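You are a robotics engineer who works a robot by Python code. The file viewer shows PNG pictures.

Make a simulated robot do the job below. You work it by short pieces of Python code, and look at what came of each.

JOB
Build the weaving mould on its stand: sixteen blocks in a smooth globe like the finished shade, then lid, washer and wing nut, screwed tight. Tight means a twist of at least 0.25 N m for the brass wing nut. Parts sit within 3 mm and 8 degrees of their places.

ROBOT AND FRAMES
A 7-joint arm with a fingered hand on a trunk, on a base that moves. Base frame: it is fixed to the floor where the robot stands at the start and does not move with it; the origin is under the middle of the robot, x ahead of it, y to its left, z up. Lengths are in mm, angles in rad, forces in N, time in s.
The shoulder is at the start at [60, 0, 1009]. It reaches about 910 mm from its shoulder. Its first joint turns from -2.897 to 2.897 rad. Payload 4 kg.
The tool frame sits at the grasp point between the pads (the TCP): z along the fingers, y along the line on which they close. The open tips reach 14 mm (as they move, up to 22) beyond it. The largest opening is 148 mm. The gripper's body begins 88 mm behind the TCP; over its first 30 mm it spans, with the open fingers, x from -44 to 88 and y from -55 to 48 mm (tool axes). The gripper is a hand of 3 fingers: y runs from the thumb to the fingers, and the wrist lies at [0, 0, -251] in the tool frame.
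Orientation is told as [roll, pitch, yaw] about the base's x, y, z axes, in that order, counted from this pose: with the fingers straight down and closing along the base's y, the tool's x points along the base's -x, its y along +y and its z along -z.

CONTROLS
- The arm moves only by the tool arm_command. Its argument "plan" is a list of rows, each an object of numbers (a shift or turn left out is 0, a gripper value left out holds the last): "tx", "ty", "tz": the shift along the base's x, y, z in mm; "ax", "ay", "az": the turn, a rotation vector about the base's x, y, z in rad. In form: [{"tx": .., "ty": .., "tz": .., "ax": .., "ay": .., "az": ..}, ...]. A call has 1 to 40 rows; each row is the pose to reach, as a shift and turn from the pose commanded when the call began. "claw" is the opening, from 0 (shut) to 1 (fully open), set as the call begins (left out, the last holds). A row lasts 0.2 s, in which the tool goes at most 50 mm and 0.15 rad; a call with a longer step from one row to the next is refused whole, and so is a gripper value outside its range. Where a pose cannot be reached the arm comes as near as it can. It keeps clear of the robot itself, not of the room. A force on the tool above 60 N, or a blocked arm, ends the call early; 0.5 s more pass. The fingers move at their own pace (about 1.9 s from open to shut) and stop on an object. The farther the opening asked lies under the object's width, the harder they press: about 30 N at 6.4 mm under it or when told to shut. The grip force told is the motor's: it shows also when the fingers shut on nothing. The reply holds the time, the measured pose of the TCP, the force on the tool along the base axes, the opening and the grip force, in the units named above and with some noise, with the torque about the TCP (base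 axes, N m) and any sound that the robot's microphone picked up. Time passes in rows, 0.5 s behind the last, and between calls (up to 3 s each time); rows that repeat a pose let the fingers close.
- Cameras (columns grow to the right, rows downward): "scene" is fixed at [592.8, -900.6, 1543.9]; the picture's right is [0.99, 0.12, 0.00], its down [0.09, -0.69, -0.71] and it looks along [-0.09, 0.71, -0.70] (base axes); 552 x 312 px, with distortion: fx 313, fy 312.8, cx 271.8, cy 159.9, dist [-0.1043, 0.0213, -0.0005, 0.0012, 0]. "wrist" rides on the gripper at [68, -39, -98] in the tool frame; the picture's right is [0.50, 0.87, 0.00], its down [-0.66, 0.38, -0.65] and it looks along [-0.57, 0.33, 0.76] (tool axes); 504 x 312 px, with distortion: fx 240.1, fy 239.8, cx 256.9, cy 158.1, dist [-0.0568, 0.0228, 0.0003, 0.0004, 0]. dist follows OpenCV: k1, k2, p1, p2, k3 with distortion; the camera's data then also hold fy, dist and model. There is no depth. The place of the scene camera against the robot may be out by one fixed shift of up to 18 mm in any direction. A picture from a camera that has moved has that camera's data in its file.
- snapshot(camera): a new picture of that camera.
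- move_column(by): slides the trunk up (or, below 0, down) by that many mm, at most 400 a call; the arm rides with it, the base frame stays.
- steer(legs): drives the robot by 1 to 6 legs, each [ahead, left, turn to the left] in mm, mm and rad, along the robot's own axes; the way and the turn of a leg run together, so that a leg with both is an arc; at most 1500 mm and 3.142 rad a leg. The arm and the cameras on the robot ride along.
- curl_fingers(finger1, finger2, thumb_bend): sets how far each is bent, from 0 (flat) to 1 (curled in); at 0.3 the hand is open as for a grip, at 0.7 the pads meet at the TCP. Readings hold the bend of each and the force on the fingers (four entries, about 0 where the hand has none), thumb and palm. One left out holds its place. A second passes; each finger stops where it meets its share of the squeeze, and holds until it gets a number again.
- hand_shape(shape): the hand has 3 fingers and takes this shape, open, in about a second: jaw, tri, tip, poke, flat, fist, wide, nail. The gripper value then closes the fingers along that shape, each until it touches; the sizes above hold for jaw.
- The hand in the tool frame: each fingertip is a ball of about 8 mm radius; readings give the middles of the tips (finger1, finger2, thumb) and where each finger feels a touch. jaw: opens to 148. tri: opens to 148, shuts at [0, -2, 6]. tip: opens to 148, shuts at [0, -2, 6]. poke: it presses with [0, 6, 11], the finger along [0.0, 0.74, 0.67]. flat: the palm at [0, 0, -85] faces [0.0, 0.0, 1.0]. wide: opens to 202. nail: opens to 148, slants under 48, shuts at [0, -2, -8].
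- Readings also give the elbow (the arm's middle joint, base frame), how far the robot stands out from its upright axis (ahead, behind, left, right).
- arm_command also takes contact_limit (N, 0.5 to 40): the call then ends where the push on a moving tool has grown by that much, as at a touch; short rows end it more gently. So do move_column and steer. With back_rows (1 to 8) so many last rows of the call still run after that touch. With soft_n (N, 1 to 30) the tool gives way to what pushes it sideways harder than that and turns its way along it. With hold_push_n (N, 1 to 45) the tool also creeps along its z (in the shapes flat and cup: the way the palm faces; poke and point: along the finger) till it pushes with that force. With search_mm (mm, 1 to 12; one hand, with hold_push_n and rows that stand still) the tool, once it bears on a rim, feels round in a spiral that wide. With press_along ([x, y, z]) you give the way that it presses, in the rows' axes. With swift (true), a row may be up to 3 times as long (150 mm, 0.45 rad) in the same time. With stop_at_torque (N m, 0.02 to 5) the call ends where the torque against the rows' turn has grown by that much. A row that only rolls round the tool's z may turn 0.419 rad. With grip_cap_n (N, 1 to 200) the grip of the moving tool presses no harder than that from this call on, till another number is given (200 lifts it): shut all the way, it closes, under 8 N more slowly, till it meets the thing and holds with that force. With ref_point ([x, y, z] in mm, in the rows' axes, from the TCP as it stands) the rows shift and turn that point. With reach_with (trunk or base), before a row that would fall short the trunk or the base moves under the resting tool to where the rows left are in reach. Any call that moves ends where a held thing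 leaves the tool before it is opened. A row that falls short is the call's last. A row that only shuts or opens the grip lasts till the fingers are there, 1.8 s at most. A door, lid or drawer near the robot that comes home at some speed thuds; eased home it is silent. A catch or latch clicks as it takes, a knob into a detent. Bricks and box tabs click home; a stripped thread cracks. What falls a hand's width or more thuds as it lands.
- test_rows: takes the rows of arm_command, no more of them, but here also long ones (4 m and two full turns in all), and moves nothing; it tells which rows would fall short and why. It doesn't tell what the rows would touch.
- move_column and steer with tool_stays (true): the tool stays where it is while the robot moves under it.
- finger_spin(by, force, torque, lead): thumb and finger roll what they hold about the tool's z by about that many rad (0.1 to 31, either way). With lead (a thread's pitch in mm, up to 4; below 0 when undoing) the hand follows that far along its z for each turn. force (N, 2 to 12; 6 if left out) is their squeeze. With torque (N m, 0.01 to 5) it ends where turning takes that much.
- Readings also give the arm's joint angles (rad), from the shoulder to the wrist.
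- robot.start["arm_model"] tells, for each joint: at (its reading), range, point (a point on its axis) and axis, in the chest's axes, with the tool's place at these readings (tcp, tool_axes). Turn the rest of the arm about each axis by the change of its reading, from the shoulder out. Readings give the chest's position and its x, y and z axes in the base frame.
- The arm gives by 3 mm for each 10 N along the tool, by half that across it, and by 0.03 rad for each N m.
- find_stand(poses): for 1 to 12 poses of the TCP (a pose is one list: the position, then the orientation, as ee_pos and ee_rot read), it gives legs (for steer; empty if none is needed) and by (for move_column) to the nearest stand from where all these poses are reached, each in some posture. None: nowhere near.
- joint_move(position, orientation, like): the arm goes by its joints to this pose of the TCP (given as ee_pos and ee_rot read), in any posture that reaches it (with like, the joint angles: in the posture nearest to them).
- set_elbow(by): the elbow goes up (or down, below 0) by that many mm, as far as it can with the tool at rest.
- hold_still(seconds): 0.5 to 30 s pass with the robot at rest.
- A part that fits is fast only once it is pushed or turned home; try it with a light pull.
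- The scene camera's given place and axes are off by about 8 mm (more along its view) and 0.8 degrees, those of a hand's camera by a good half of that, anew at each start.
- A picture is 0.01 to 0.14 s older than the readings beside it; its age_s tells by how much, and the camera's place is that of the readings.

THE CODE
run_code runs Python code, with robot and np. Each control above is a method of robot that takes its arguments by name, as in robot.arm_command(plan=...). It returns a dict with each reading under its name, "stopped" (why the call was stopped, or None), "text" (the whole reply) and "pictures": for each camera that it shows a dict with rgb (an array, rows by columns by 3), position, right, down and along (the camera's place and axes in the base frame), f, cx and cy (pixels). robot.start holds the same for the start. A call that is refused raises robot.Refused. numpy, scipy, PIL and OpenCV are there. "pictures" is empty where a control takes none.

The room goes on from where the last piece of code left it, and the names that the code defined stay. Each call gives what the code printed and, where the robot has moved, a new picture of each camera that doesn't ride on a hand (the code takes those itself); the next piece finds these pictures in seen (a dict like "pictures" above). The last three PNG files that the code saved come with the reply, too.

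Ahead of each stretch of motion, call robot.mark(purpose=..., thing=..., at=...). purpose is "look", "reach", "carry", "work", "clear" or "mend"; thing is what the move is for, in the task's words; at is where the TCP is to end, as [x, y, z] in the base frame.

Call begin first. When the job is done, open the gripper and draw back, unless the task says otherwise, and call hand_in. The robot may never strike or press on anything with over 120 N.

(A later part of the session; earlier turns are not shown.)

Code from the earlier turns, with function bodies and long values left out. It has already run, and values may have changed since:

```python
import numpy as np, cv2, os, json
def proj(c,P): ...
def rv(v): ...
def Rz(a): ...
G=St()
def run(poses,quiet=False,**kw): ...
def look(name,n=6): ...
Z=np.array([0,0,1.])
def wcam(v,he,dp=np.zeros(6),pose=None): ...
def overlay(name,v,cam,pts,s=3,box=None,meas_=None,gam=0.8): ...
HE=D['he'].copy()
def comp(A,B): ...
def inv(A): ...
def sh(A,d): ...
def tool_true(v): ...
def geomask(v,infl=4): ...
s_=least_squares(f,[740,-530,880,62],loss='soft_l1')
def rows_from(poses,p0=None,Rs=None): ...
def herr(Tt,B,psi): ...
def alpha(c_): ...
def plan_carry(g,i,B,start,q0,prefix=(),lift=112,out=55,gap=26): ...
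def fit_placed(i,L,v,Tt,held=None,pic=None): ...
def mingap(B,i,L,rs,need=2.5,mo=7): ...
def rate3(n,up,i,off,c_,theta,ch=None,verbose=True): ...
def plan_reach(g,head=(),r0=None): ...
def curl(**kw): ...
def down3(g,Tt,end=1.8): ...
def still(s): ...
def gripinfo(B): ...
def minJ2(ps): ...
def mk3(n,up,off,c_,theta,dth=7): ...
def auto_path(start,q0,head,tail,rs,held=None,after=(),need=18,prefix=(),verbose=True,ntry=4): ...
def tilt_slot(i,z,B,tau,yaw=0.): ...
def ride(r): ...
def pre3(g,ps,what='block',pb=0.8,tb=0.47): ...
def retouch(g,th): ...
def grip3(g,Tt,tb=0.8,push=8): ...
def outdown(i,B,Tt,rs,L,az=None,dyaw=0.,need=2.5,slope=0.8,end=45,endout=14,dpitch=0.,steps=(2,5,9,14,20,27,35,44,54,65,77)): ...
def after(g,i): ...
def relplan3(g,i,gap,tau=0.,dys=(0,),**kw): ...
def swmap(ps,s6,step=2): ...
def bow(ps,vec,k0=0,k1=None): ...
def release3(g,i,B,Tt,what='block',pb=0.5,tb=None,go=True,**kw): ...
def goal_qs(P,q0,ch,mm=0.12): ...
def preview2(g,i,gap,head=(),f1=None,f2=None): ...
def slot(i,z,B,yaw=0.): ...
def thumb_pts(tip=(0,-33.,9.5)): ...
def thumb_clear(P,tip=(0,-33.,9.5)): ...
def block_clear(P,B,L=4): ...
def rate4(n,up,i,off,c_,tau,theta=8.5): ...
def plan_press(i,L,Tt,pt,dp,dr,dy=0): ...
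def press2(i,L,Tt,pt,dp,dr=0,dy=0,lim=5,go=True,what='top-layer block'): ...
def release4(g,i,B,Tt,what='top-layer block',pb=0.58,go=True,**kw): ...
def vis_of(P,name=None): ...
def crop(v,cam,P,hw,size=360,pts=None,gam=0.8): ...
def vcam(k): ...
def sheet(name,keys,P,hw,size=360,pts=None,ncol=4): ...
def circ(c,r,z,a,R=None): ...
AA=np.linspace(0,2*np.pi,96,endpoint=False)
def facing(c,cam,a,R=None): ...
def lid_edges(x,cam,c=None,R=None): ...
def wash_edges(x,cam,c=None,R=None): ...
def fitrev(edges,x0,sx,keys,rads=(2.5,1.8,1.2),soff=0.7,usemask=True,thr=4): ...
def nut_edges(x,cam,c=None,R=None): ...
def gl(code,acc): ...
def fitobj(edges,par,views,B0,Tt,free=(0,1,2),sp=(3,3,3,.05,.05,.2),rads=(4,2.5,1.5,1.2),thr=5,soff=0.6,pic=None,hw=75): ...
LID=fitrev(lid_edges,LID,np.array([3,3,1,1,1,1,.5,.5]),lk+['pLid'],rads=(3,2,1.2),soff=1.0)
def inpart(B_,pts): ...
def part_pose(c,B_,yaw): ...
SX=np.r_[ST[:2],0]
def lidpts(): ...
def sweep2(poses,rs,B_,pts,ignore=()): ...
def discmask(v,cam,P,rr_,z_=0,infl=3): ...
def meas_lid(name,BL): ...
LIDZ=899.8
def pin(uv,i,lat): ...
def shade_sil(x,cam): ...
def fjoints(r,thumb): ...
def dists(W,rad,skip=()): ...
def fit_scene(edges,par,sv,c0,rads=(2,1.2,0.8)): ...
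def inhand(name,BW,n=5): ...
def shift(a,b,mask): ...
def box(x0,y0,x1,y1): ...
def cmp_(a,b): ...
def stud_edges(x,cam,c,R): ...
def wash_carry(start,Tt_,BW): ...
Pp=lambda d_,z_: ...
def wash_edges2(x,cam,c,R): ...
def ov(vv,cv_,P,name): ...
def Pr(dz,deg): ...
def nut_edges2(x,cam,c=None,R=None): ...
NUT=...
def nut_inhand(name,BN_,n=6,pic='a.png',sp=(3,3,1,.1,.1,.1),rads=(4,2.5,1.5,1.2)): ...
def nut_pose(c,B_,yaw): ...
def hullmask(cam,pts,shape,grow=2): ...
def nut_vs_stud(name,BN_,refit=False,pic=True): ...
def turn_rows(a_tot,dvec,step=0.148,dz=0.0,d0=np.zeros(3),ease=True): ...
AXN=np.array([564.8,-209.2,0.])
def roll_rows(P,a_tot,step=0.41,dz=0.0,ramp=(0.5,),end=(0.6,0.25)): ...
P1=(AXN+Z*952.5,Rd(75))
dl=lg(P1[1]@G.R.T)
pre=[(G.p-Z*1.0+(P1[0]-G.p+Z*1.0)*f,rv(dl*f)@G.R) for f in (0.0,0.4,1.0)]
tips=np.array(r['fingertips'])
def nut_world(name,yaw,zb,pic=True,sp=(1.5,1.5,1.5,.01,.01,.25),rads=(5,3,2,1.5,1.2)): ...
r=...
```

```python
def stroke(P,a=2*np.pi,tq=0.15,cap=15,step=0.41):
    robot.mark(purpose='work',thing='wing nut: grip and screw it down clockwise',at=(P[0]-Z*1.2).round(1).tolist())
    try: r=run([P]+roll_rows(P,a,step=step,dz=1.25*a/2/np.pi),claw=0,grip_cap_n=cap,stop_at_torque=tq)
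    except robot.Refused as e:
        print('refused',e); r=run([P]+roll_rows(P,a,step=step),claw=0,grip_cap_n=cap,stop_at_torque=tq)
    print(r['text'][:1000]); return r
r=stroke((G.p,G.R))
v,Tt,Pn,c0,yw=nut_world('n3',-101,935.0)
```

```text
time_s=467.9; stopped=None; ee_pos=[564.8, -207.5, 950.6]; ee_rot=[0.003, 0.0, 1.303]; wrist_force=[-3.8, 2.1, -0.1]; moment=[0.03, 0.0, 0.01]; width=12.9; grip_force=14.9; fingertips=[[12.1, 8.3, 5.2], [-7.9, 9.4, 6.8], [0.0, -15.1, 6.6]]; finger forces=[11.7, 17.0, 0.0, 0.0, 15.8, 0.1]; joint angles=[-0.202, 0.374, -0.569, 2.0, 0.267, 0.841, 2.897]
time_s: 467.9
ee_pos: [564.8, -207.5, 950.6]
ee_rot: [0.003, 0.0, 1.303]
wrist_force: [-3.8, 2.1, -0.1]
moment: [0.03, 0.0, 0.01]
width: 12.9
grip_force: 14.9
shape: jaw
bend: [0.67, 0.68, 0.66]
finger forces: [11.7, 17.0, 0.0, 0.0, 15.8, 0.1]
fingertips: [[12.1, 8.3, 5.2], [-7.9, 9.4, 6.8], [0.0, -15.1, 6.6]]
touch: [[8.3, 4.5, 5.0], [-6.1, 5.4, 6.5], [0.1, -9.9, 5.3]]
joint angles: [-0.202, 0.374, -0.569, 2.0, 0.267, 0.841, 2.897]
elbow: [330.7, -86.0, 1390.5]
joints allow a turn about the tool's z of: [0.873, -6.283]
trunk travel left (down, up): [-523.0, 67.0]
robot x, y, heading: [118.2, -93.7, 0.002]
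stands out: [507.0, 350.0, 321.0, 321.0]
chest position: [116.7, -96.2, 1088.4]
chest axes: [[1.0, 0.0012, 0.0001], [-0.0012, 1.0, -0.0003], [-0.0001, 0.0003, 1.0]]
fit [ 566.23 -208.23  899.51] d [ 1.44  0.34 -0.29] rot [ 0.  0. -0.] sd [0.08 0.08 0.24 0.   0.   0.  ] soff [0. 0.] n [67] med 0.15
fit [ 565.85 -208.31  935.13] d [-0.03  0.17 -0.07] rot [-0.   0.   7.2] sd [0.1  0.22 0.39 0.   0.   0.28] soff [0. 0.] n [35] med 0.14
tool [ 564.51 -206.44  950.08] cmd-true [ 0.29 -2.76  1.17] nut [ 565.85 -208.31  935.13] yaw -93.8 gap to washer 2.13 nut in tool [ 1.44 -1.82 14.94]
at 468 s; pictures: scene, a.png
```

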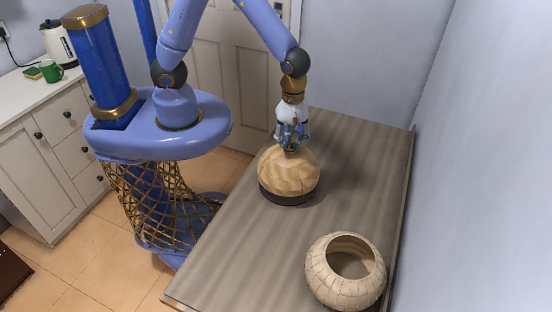

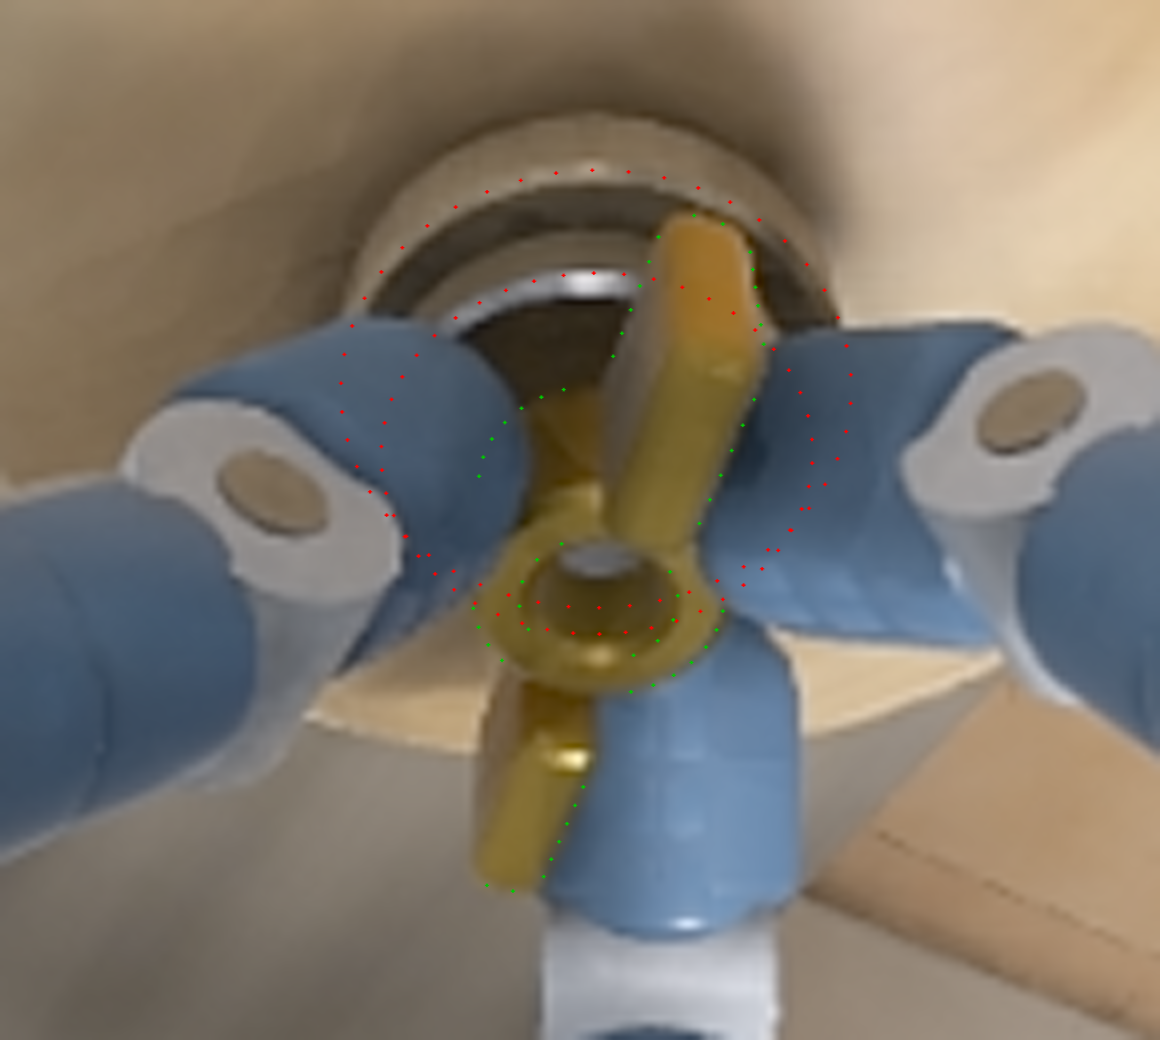

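```python
def windback(P,a):
    robot.mark(purpose='reach',thing='wing nut: open and wind the wrist back for the next stroke',at=P[0].round(1).tolist())
    r=run([P]+roll_rows(P,-a),claw=0.37); return r
r=windback((G.p,G.R),np.radians(368))
v,Tt,Pn,c0,yw=nut_world('n4',-94,935.0)
```

```text
time_s=473.6; stopped=None; ee_pos=[566.7, -208.9, 950.5]; ee_rot=[-0.008, 0.005, 1.444]; wrist_force=[1.3, 0.0, 1.1]; moment=[-0.04, 0.01, -0.02]; width=55.7; grip_force=0.1; fingertips=[[31.0, 17.9, 4.3], [-30.2, 18.1, 5.4], [0.5, -35.5, 6.5]]; finger forces=[0.1, 0.0, 0.1, 0.0, 0.1, 0.1]; joint angles=[0.918, 0.421, 0.77, 2.002, -0.389, 0.86, -2.951]
fit [ 566.35 -209.01  898.55] d [ 1.56 -0.45 -1.25] rot [ 0. -0. -0.] sd [0.07 0.07 0.17 0.   0.   0.  ] soff [0. 0.] n [101] med 0.18
fit [ 565.89 -209.19  934.73] d [-0.11  0.07  0.48] rot [-0.  0.  1.] sd [0.11 0.2  0.31 0.   0.   0.18] soff [0. 0.] n [65] med 0.2
tool [ 566.87 -208.49  949.98] cmd-true [-2.07 -0.71  1.27] nut [ 565.89 -209.19  934.73] yaw -93.0 gap to washer 2.68 nut in tool [ 0.74  1.01 15.25]
at 474 s; pictures: scene, a.png
```

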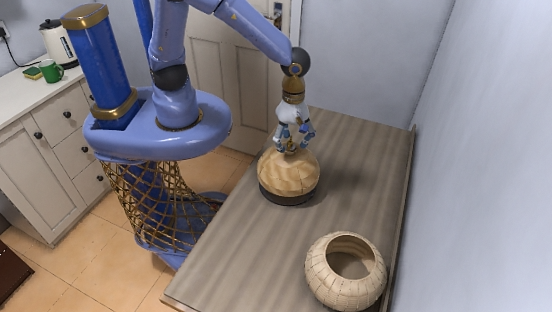

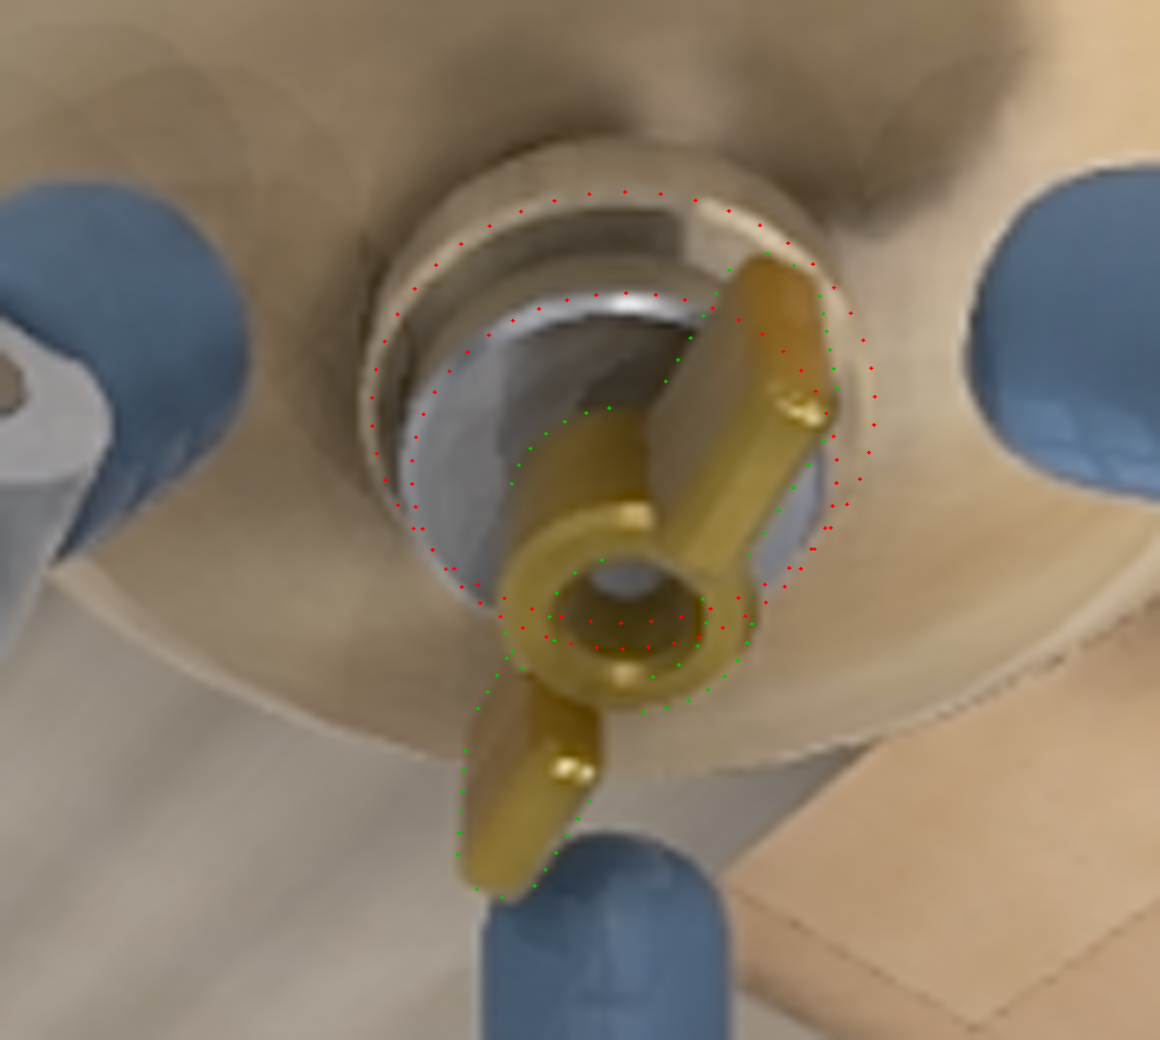

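```python
def stroke(P,a=2*np.pi,tq=0.15,cap=15,step=0.41,dz=1.25):
    robot.mark(purpose='work',thing='wing nut: grip and screw it down clockwise',at=(P[0]-Z*dz).round(1).tolist())
    r=run([P]+roll_rows(P,a,step=step,dz=dz),claw=0,grip_cap_n=cap,stop_at_torque=tq)
    print(r['text'][:1000]); return r
r=stroke((G.p,G.R),a=np.radians(368),cap=18,dz=0.7)
v,Tt,Pn,c0,yw=nut_world('n5',-94,933.8)
```

```text
time_s=479.1; stopped=None; ee_pos=[564.1, -207.1, 948.0]; ee_rot=[0.002, -0.003, 1.308]; wrist_force=[-3.8, 4.4, 1.1]; moment=[0.05, -0.03, 0.04]; width=13.6; grip_force=18.1; fingertips=[[11.9, 6.5, 4.2], [-6.8, 9.5, 6.5], [-0.4, -15.8, 4.8]]; finger forces=[12.2, 19.6, 0.1, 0.0, 18.6, 0.0]; joint angles=[-0.155, 0.367, -0.515, 2.004, 0.244, 0.833, 2.909]
time_s: 479.1
ee_pos: [564.1, -207.1, 948.0]
ee_rot: [0.002, -0.003, 1.308]
wrist_force: [-3.8, 4.4, 1.1]
moment: [0.05, -0.03, 0.04]
width: 13.6
grip_force: 18.1
shape: jaw
bend: [0.67, 0.68, 0.65]
finger forces: [12.2, 19.6, 0.1, 0.0, 18.6, 0.0]
fingertips: [[11.9, 6.5, 4.2], [-6.8, 9.5, 6.5], [-0.4, -15.8, 4.8]]
touch: [[8.3, 3.8, 3.8], [-5.4, 5.5, 7.4], [1.2, -9.5, 4.8]]
joint angles: [-0.155, 0.367, -0.515, 2.004, 0.244, 0.833, 2.909]
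elbow: [329.0, -93.4, 1392.9]
joints allow a turn about the tool's z of: [0.873, -6.283]
trunk travel left (down, up): [-523.0, 67.0]
robot x, y, heading: [118.2, -93.7, 0.002]
stands out: [507.0, 350.0, 321.0, 321.0]
chest position: [117.0, -96.7, 1088.4]
chest axes: [[1.0, 0.0012, -0.0001], [-0.0012, 1.0, -0.0005], [0.0001, 0.0005, 1.0]]
fit [ 565.21 -207.49  898.55] d [ 0.42  1.08 -1.25] rot [ 0. -0. -0.] sd [0.08 0.08 0.24 0.   0.   0.  ] soff [0. 0.] n [68] med 0.18
fit [ 564.71 -207.73  933.3 ] d [-0.15  0.01  0.25] rot [-0.   -0.    3.93] sd [0.11 0.23 0.4  0.   0.   0.38] soff [0. 0.] n [30] med 0.13
tool [ 563.5  -205.53  948.18] cmd-true [ 1.3  -3.67  2.37] nut [ 564.71 -207.73  933.3 ] yaw -90.1 gap to washer 1.25 nut in tool [ 1.83 -1.76 14.88]
at 479 s; pictures: scene, a.png
```

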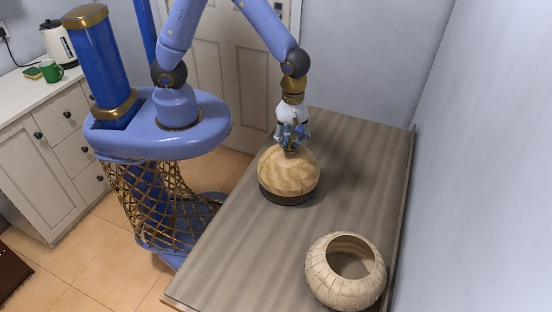

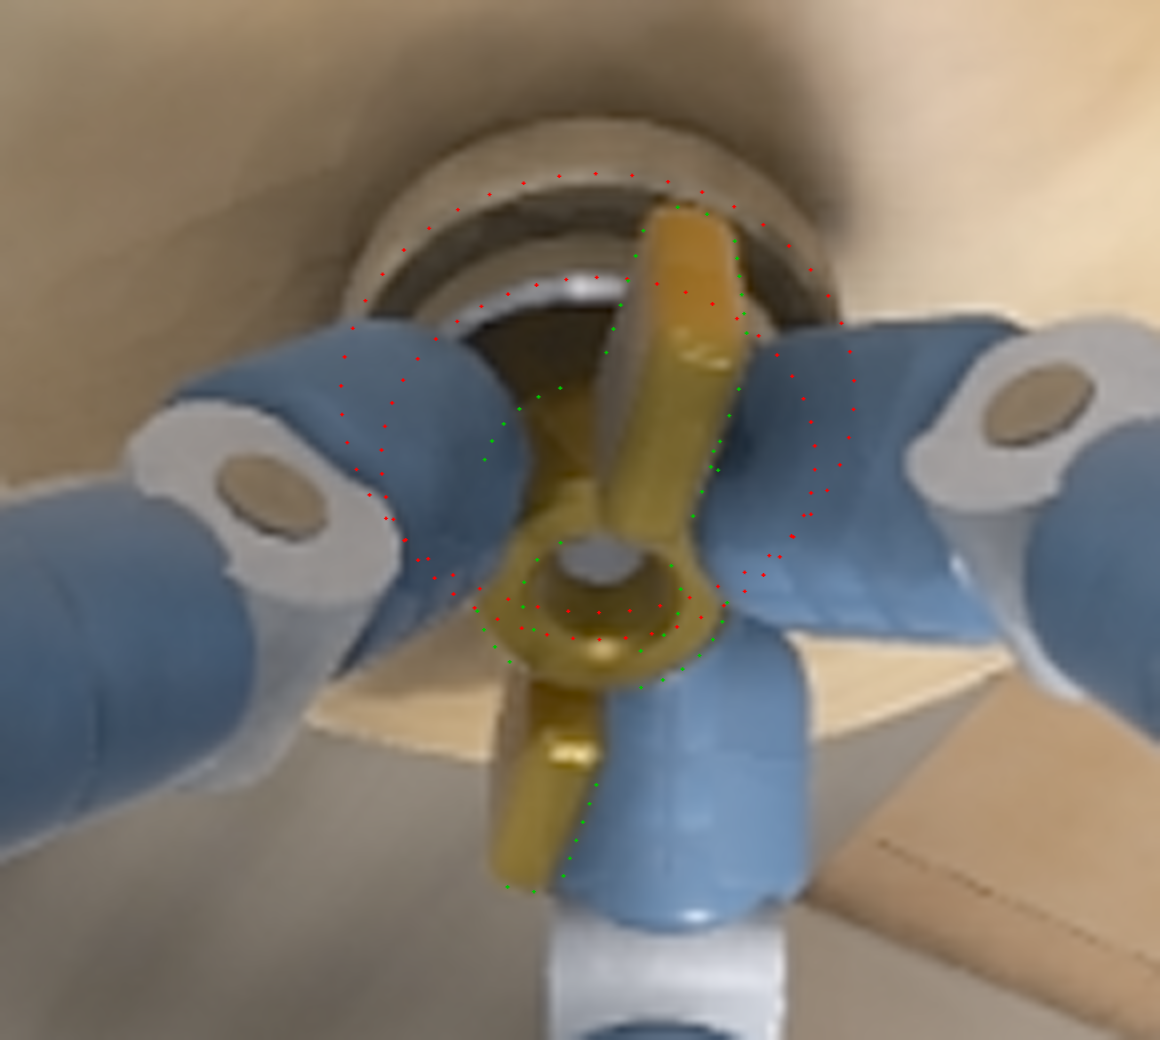

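```python
P=(G.p,G.R)
robot.mark(purpose='reach',thing='wing nut: open and wind the wrist back for the next stroke',at=(P[0]+Z).round(1).tolist())
r=run([P]+roll_rows(P,-np.radians(372),dz=-1.0),claw=0.37)
v,Tt,Pn,c0,yw=nut_world('n6',-90,933.8)
```

```text
time_s=485.3; stopped=None; ee_pos=[565.0, -206.8, 951.8]; ee_rot=[-0.004, 0.004, 1.514]; wrist_force=[0.8, -0.7, 0.5]; moment=[-0.02, -0.01, 0.03]; width=55.3; grip_force=0.0; fingertips=[[31.0, 16.4, 5.7], [-31.3, 18.2, 6.1], [0.0, -35.2, 5.6]]; finger forces=[0.1, 0.1, 0.0, 0.0, 0.0, 0.0]; joint angles=[0.998, 0.456, 0.876, 2.0, -0.457, 0.887, -2.96]
fit [ 565.57 -206.91  898.89] d [ 0.79  1.65 -0.91] rot [-0. -0. -0.] sd [0.07 0.08 0.17 0.   0.   0.  ] soff [0. 0.] n [97] med 0.2
fit [ 565.06 -207.17  933.66] d [-0.16 -0.01  0.27] rot [-0.    0.   -0.01] sd [0.11 0.19 0.31 0.   0.   0.19] soff [0. 0.] n [67] med 0.17
tool [ 565.01 -206.16  951.52] cmd-true [-0.21 -3.04  0.03] nut [ 565.06 -207.17  933.66] yaw -90.0 gap to washer 1.27 nut in tool [ 0.9  -0.05 17.87]
at 485 s; pictures: scene, a.png
```

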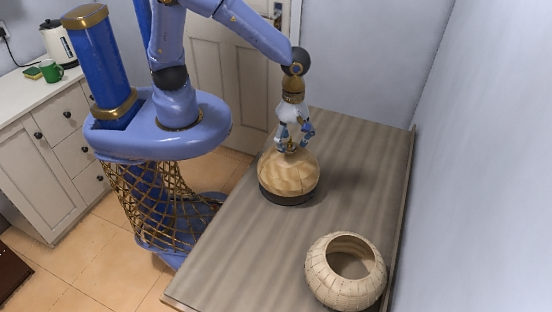

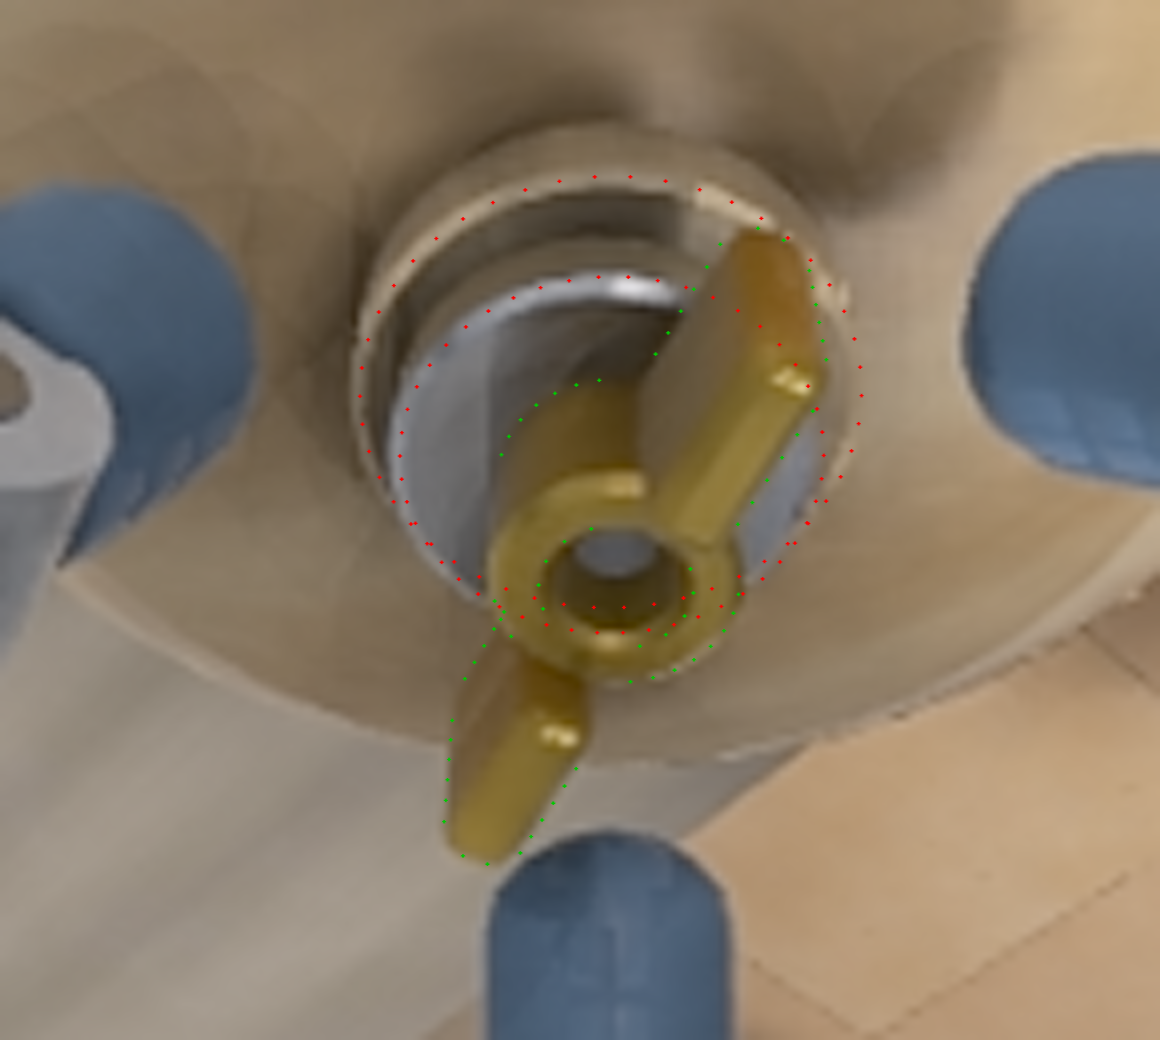

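```python
P=(G.p-Z*1.6,G.R)
ps=[(G.p-Z*1.0,G.R)]+[P]*8
sp=np.r_[0.2,np.full(9,0.4),np.full(4,0.3),np.full(7,0.2),0.1]; ang=np.cumsum(sp); print(len(sp),np.degrees(ang[-1]))
ps+=[(P[0]-Z*1.0*a_/6.28,P[1]@Rz(a_)) for a_ in ang]
robot.mark(purpose='work',thing='wing nut: grip and screw it down onto the washer',at=ps[-1][0].round(1).tolist())
r=run(ps,claw=0,grip_cap_n=24,stop_at_torque=0.2); print(r['text'][:1200])
ps_last=ps
v,Tt,Pn,c0,yw=nut_world('n7',np.degrees(r['ee_rot'][2])+180+12,932.8)
```

```text
22 372.4225668350351
time_s=492.1; stopped=None; ee_pos=[563.7, -207.8, 948.1]; ee_rot=[0.001, -0.001, 1.3]; wrist_force=[-5.0, 6.3, 0.4]; moment=[0.04, 0.02, 0.06]; width=13.3; grip_force=23.7; fingertips=[[12.1, 6.9, 4.7], [-4.1, 10.9, 6.2], [-0.6, -15.4, 4.8]]; finger forces=[19.0, 32.4, 0.1, 0.0, 25.8, 0.1]; joint angles=[-0.091, 0.358, -0.436, 2.004, 0.206, 0.822, 2.951]
time_s: 492.1
ee_pos: [563.7, -207.8, 948.1]
ee_rot: [0.001, -0.001, 1.3]
wrist_force: [-5.0, 6.3, 0.4]
moment: [0.04, 0.02, 0.06]
width: 13.3
grip_force: 23.7
shape: jaw
bend: [0.68, 0.69, 0.66]
finger forces: [19.0, 32.4, 0.1, 0.0, 25.8, 0.1]
fingertips: [[12.1, 6.9, 4.7], [-4.1, 10.9, 6.2], [-0.6, -15.4, 4.8]]
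touch: [[7.6, 4.4, 3.8], [-4.7, 6.9, 6.7], [0.4, -9.7, 5.4]]
joint angles: [-0.091, 0.358, -0.436, 2.004, 0.206, 0.822, 2.951]
elbow: [328.6, -99.4, 1391.8]
joints allow a turn about the tool's z of: [0.873, -6.283]
trunk travel left (down, up): [-524.0, 66.0]
robot x, y, heading: [118.2, -93.7, 0.002]
stands out: [507.0, 350.0, 321.0, 321.0]
chest position: [116.5, -96.8, 1088.1]
chest axes: [[1.0, 0.0012, 0.0004], [-0.0012, 1.0, -0.0005], [-0.0004, 0.0004, 1.0]]
fit [ 565.52 -208.92  899.41] d [ 0.73 -0.35 -0.39] rot [ 0. -0.  0.] sd [0.07 0.08 0.2  0.   0.   0.  ] soff [0. 0.] n [77] med 0.16
fit [ 564.97 -209.16  933.11] d [-0.19  0.01  0.2 ] rot [-0.    0.   -4.68] sd [0.1  0.27 0.48 0.   0.   0.38] soff [0. 0.] n [24] med 0.2
tool [ 563.64 -207.23  947.74] cmd-true [ 1.16 -1.97  1.17] nut [ 564.97 -209.16  933.11] yaw -98.2 gap to washer 0.20 nut in tool [ 1.53 -1.81 14.63]
at 492 s; pictures: scene, a.png
```

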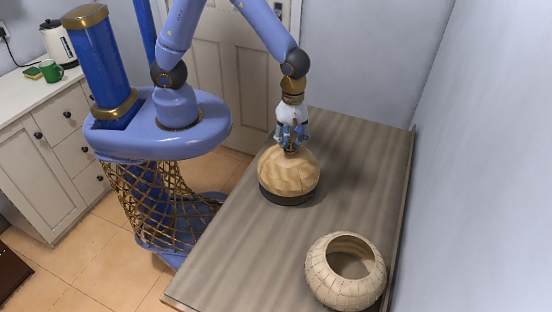

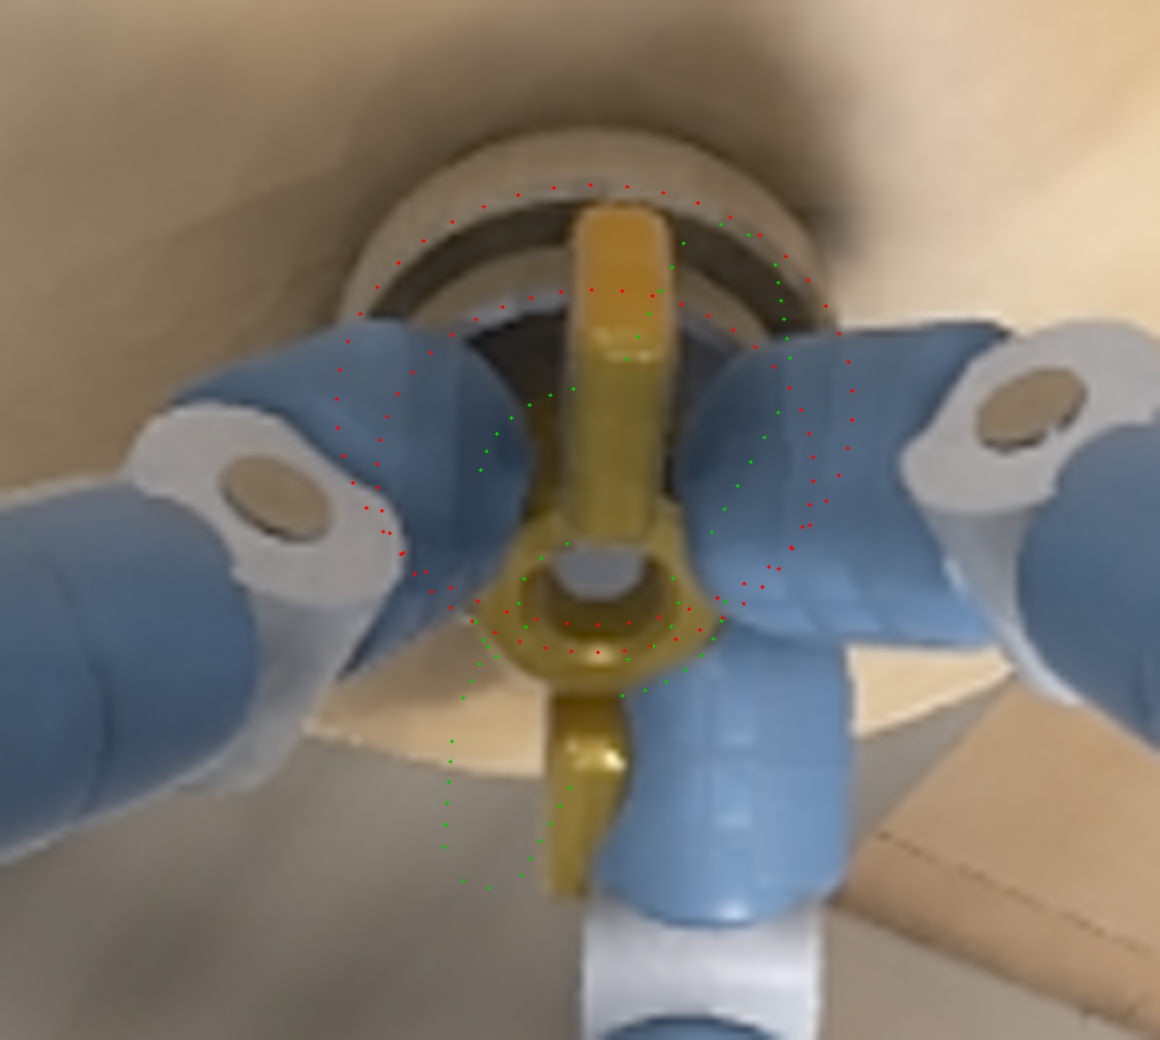

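```python
v,Tt,Pn,c0,yw=nut_world('n7',-79,932.9,rads=(3,2,1.5,1.2))
B_=comp(inv(Tt),Pn); waz=np.degrees(np.arctan2(B_[1][1,0],B_[1][0,0])); print('wing az in tool',waz)
print([np.round(j,1) for j in fjoints(24.,False)],[np.round(j,1) for j in fjoints(24.,True)])
def tq_axis(r,axis):
    F=np.array(r.get('mean force',r['wrist_force'])); d=(np.array(r['ee_pos'])-axis)*1e-3
    return r['moment'][2]+d[0]*F[1]-d[1]*F[0]
mz=np.array([l['moment'][2] for l in G.log if 'moment' in l and np.linalg.norm(l['wrist_force'])<1.5 and l.get('grip_force',0)<1][-60:]); print('free mz',mz.mean(),mz.std(),len(mz))
```

```text
fit [ 565.5  -208.92  899.41] d [ 0.72 -0.35 -0.39] rot [ 0. -0.  0.] sd [0.07 0.08 0.19 0.   0.   0.  ] soff [0. 0.] n [79] med 0.14
fit [ 565.   -209.13  933.17] d [-0.16  0.04  0.16] rot [ 0.  -0.  -1.1] sd [0.12 0.25 0.38 0.   0.   0.35] soff [0. 0.] n [38] med 0.22
tool [ 563.64 -207.23  947.74] cmd-true [ 1.16 -1.97  1.17] nut [ 565.   -209.13  933.17] yaw -80.1 gap to washer 0.26 nut in tool [ 1.49 -1.82 14.57]
wing az in tool -25.362818153821248
[array([ 38.5, -87.7]), array([ 47.9, -37.6]), array([41.8, -5.1]), array([24.,  6.])] [array([ 38.5, -87.7]), array([ 53.8, -39. ]), array([ 35.8, -11.3]), array([24.,  6.])]
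free mz -0.00016666666666666658 0.014316850988336165 60
at 492 s; pictures: a.png
```

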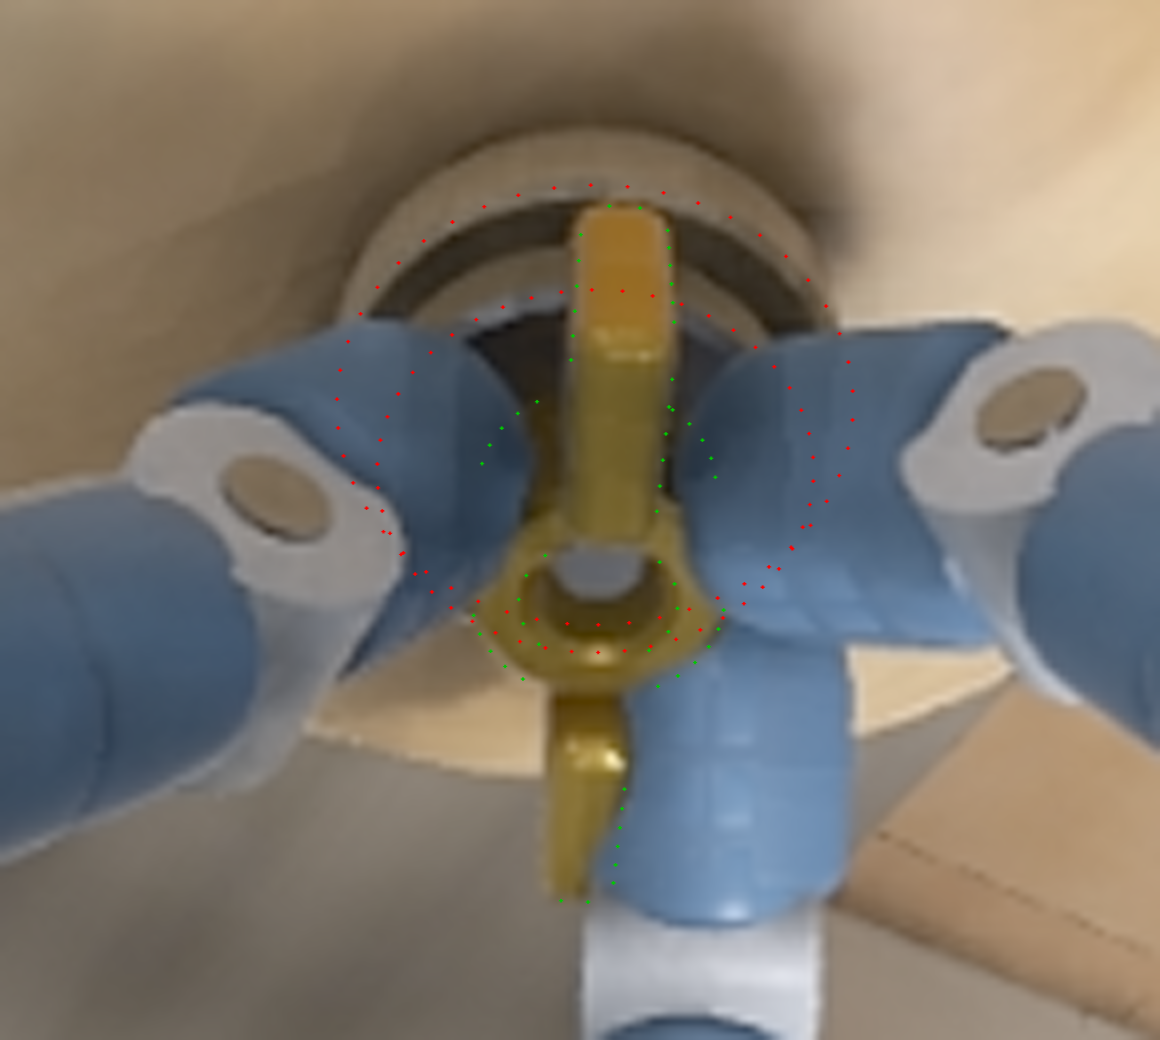

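```python
P=(G.p,G.R); A_=np.radians(244)
sp=np.r_[0.2,np.full(8,0.4),0.3]; tail=np.array([0.145,0.145,0.1]); sp*= (A_-tail.sum())/sp.sum(); print(sp.max())
if sp.max()>0.415: sp=np.r_[0.2,np.full(9,0.4),0.25]; sp*=(A_-tail.sum())/sp.sum()
ang=np.cumsum(np.r_[sp,tail]); fr=np.r_[np.zeros(len(sp)),0.3,0.75,1.0]
NT=np.array([0,12.,0])
ps=[P]+[(P[0]+Z*0.5*a_/A_-P[1]@Rz(-a_)@NT*f,P[1]@Rz(-a_)) for a_,f in zip(ang,fr)]
robot.mark(purpose='reach',thing='wing nut: fingertips behind both wings for tightening',at=ps[-1][0].round(1).tolist())
r=run(ps,claw=0.41)
v,Tt,Pn,c0,yw=nut_world('n8',-81,932.9)
B_=comp(inv(Tt),Pn); print('wing az in tool',np.degrees(np.arctan2(B_[1][1,0],B_[1][0,0])))
```

```text
0.41822739187742314
time_s=497.3; stopped=None; ee_pos=[556.7, -217.6, 948.0]; ee_rot=[-0.002, 0.002, -0.725]; wrist_force=[-0.5, 0.4, -0.1]; moment=[0.02, -0.02, 0.0]; width=60.9; grip_force=0.0; fingertips=[[32.5, 18.8, 6.0], [-33.9, 18.1, 6.0], [0.5, -38.2, 6.7]]; finger forces=[0.0, 0.0, 0.1, 0.0, 0.0, 0.0]; joint angles=[0.628, 0.337, 0.374, 2.016, -0.168, 0.82, -1.005]
fit [ 565.3  -207.59  899.29] d [ 0.51  0.97 -0.51] rot [-0. -0.  0.] sd [0.07 0.07 0.15 0.   0.   0.  ] soff [0. 0.] n [97] med 0.12
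fit [ 564.92 -207.73  933.08] d [-0.03  0.12  0.19] rot [-0.   -0.   -0.02] sd [0.22 0.09 0.27 0.   0.   0.32] soff [0. 0.] n [68] med 0.19
tool [ 557.24 -217.13  949.04] cmd-true [-0.38 -1.07  0.37] nut [ 564.92 -207.73  933.08] yaw -81.0 gap to washer 0.29 nut in tool [ 0.45 12.16 15.94]
wing az in tool -140.46098501334663
at 497 s; pictures: scene, a.png
```

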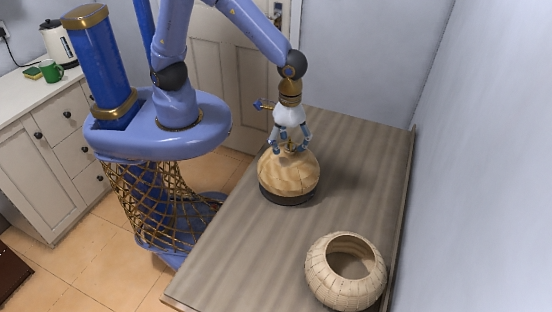

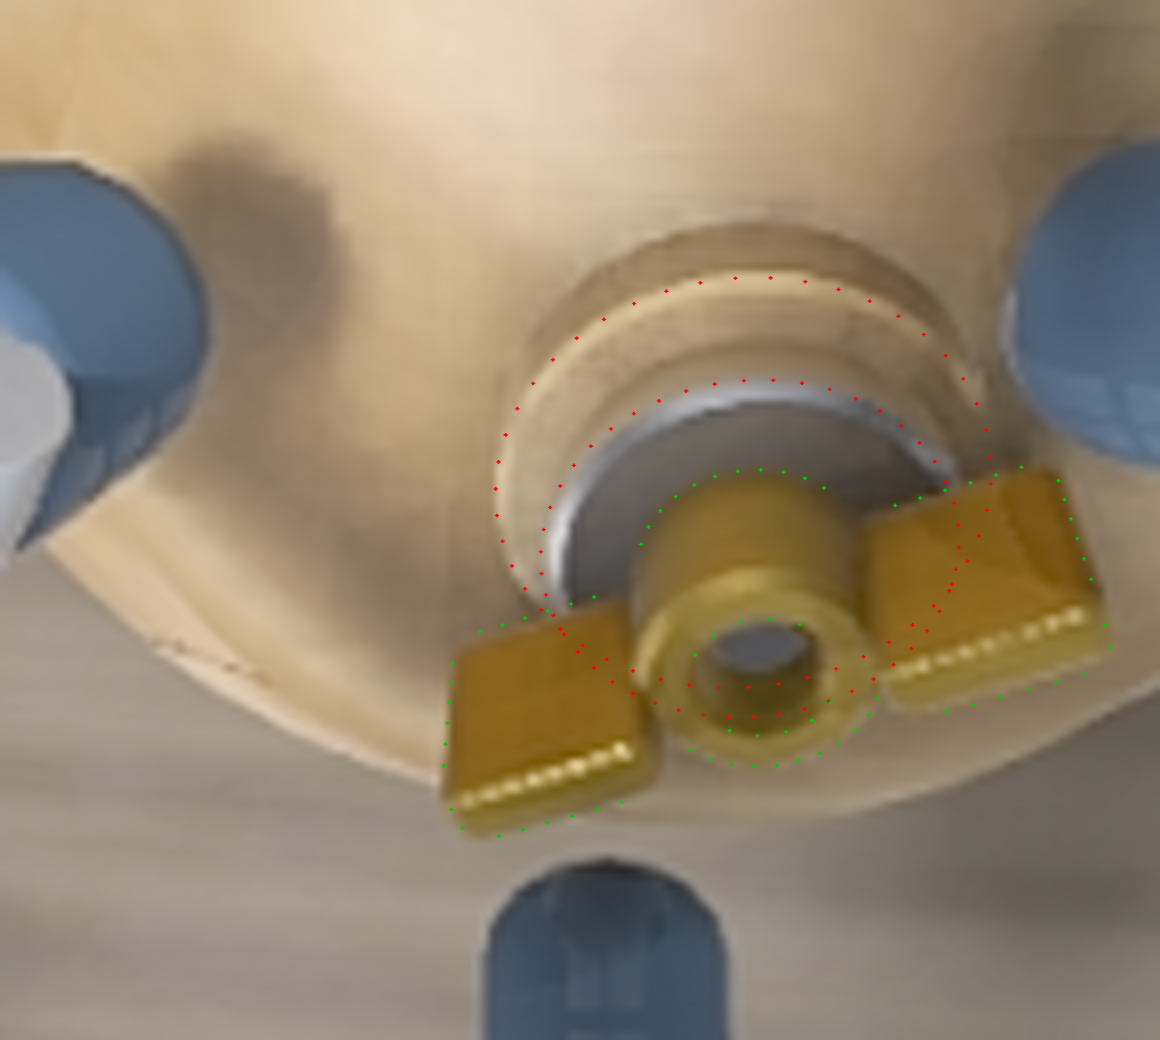

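```python
P=(G.p,G.R); NT=np.array([0.3,12.1,0]); NW=P[0]+P[1]@NT
def about(P,NT,a): R=P[1]@Rz(a); return P[0]+P[1]@NT-R@NT,R
ang=np.cumsum(np.r_[0.05,np.full(32,0.1)])
ps=[P]+[sh(about(P,NT,a_),[0,0,-0.2*a_]) for a_ in ang]
print(robot.test_rows(plan=rows_from(ps))['text'][:100])
robot.mark(purpose='work',thing='wing nut: tighten it by its wings',at=ps[-1][0].round(1).tolist())
P_start=P
r=run(ps,claw=0.216,grip_cap_n=40,stop_at_torque=0.14); print(r['text'][:1300])
turned=(np.degrees(-0.725-r['ee_rot'][2]))%360; print('hand turned',turned,'torque about stud',tq_axis(r,AXN))
v,Tt,Pn,c0,yw=nut_world('n9',-81-max(0,turned-18),932.9,rads=(6,4,3,2,1.5,1.2))
B_=comp(inv(Tt),Pn); print('wing az in tool',np.degrees(np.arctan2(B_[1][1,0],B_[1][0,0])))
```

```text
every row is in reach
fingertips at the last pose, as now bent (base frame): [[582.0, -237.0, 943.0]
time_s=505.2; stopped=stopped in row 27: the torque grew by the amount asked; the commanded pose is now the measured one; ee_pos=[563.6, -197.8, 947.8]; ee_rot=[0.001, 0.0, -3.061]; wrist_force=[-1.1, -1.6, -0.3]; moment=[-0.03, -0.01, 0.12]; width=30.9; grip_force=0.1; fingertips=[[20.0, 12.4, 5.5], [-21.2, 9.8, 5.8], [0.2, -23.7, 5.5]]; finger forces=[2.3, 4.4, 0.0, 0.1, 0.1, 0.0]; joint angles=[0.19, 0.321, -0.077, 2.014, 0.035, 0.806, 1.206]
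time_s: 505.2
ee_pos: [563.6, -197.8, 947.8]
ee_rot: [0.001, 0.0, -3.061]
wrist_force: [-1.1, -1.6, -0.3]
moment: [-0.03, -0.01, 0.12]
width: 30.9
grip_force: 0.1
shape: jaw
bend: [0.61, 0.62, 0.61]
finger forces: [2.3, 4.4, 0.0, 0.1, 0.1, 0.0]
fingertips: [[20.0, 12.4, 5.5], [-21.2, 9.8, 5.8], [0.2, -23.7, 5.5]]
touch: [[22.4, 19.0, 9.9], [-18.5, 5.1, 6.2], -]
joint angles: [0.19, 0.321, -0.077, 2.014, 0.035, 0.806, 1.206]
elbow: [315.7, -127.2, 1398.0]
joints allow a turn about the tool's z of: [2.793, -5.236]
trunk travel left (down, up): [-523.0, 67.0]
robot x, y, heading: [118.2, -93.7, 0.002]
stands out: [538.0, 350.0, 321.0, 321.0]
chest position: [118.1, -97.6, 1088.1]
chest axes: [[1.0, 0.0011, 0.0001], [-0.0011, 1.0, 0.0002], [-0.0001, -0.0002, 1.0]]
stopped in row 27: the torque grew by the amount asked; the commanded pose is now the measured one
hand turned 133.8429409425603 torque about stud 0.13445999999999986
fit [ 565.2  -207.22  898.48] d [ 0.41  1.35 -1.32] rot [-0. -0. -0.] sd [0.09 0.07 0.19 0.   0.   0.  ] soff [0. 0.] n [86] med 0.16
fit [ 564.97 -207.57  932.26] d [ 0.12 -0.1   0.18] rot [ 0.    0.   -4.17] sd [0.21 0.17 0.33 0.   0.   0.34] soff [0. 0.] n [51] med 0.17
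tool [ 563.7  -197.14  947.57] cmd-true [-0.1  -0.66  0.23] nut [ 564.97 -207.57  932.26] yaw 159.0 gap to washer 0.28 nut in tool [ 0.4 10.5 15.3]
wing az in tool -154.3334832628707
at 505 s; pictures: scene, a.png
```

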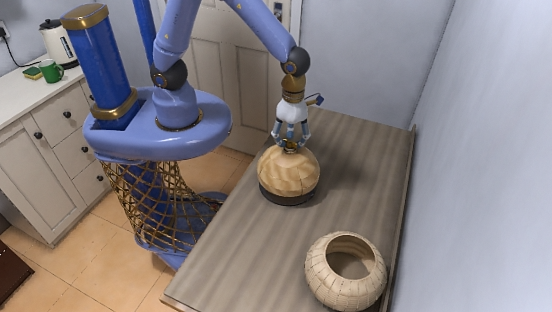

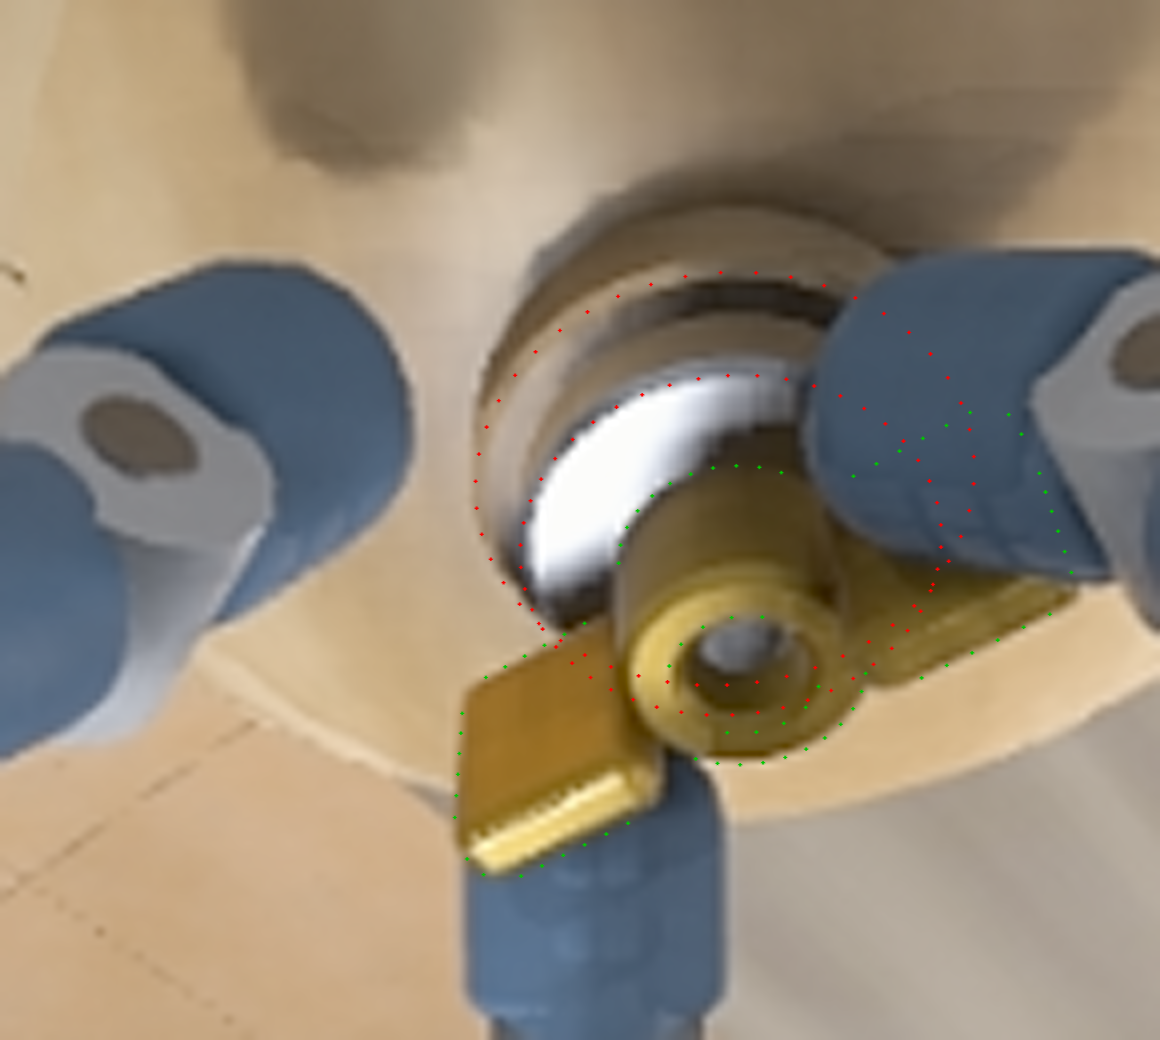

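```python
P=(G.p,G.R); NT=np.array([0.4,10.5,0])
ang=np.cumsum(np.r_[0.02,0.04,np.full(16,0.06)])
ps=[]
for i,a_ in enumerate(ang):
    p_,R_=about(P,NT,a_); ps.append((p_+R_@np.array([-1.2,0,0])*min(1,(i+1)/4),R_))
robot.mark(purpose='work',thing='wing nut: tighten it by its wings',at=ps[-1][0].round(1).tolist())
psi_a=r['ee_rot'][2]
r=run(ps,claw=0.186,stop_at_torque=0.21); print(r['text'][:1300])
turned=(np.degrees(psi_a-r['ee_rot'][2]))%360; print('hand turned',turned,'torque about stud',tq_axis(r,AXN+[0,1.4,0]))
v,Tt,Pn,c0,yw=nut_world('n10',159-max(0,turned-8),932.6,rads=(6,4,3,2,1.5,1.2))
B_=comp(inv(Tt),Pn); print('wing az in tool',np.degrees(np.arctan2(B_[1][1,0],B_[1][0,0])))
```

```text
time_s=511.9; stopped=None; ee_pos=[573.6, -199.6, 947.5]; ee_rot=[-0.001, 0.002, 2.211]; wrist_force=[0.5, -1.5, -2.0]; moment=[0.04, -0.01, 0.29]; width=27.4; grip_force=0.1; fingertips=[[19.1, 9.3, 5.3], [-18.3, 11.4, 6.0], [-0.2, -21.8, 6.3]]; finger forces=[7.3, 6.8, 0.0, 0.1, 0.0, 0.1]; joint angles=[0.017, 0.353, -0.283, 1.983, 0.131, 0.822, 2.129]
time_s: 511.9
ee_pos: [573.6, -199.6, 947.5]
ee_rot: [-0.001, 0.002, 2.211]
wrist_force: [0.5, -1.5, -2.0]
moment: [0.04, -0.01, 0.29]
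width: 27.4
grip_force: 0.1
shape: jaw
bend: [0.63, 0.63, 0.62]
finger forces: [7.3, 6.8, 0.0, 0.1, 0.0, 0.1]
fingertips: [[19.1, 9.3, 5.3], [-18.3, 11.4, 6.0], [-0.2, -21.8, 6.3]]
touch: [[21.8, 17.3, 7.9], [-15.7, 6.4, 5.6], -]
joint angles: [0.017, 0.353, -0.283, 1.983, 0.131, 0.822, 2.129]
elbow: [326.6, -109.1, 1394.0]
joints allow a turn about the tool's z of: [1.745, -6.109]
trunk travel left (down, up): [-523.0, 67.0]
robot x, y, heading: [118.2, -93.7, 0.002]
stands out: [557.0, 350.0, 321.0, 321.0]
chest position: [118.4, -97.5, 1088.1]
chest axes: [[1.0, 0.0011, -0.0003], [-0.0011, 1.0, 0.0001], [0.0003, -0.0001, 1.0]]
hand turned 57.93665040702996 torque about stud 0.2726999999999999
fit [ 566.28 -206.96  898.94] d [ 1.49  1.61 -0.86] rot [-0.  0.  0.] sd [0.08 0.06 0.17 0.   0.   0.  ] soff [0. 0.] n [95] med 0.15
fit [ 565.81 -207.11  932.54] d [-0.11  0.1   0.3 ] rot [ 0.   -0.   -7.04] sd [0.26 0.13 0.34 0.   0.   0.35] soff [0. 0.] n [49] med 0.17
tool [ 573.09 -198.93  947.93] cmd-true [-0.71 -1.82 -0.13] nut [ 565.81 -207.11  932.54] yaw 102.0 gap to washer 0.10 nut in tool [ 2.19 10.73 15.39]
wing az in tool -155.36025245209888
at 512 s; pictures: scene, a.png
```

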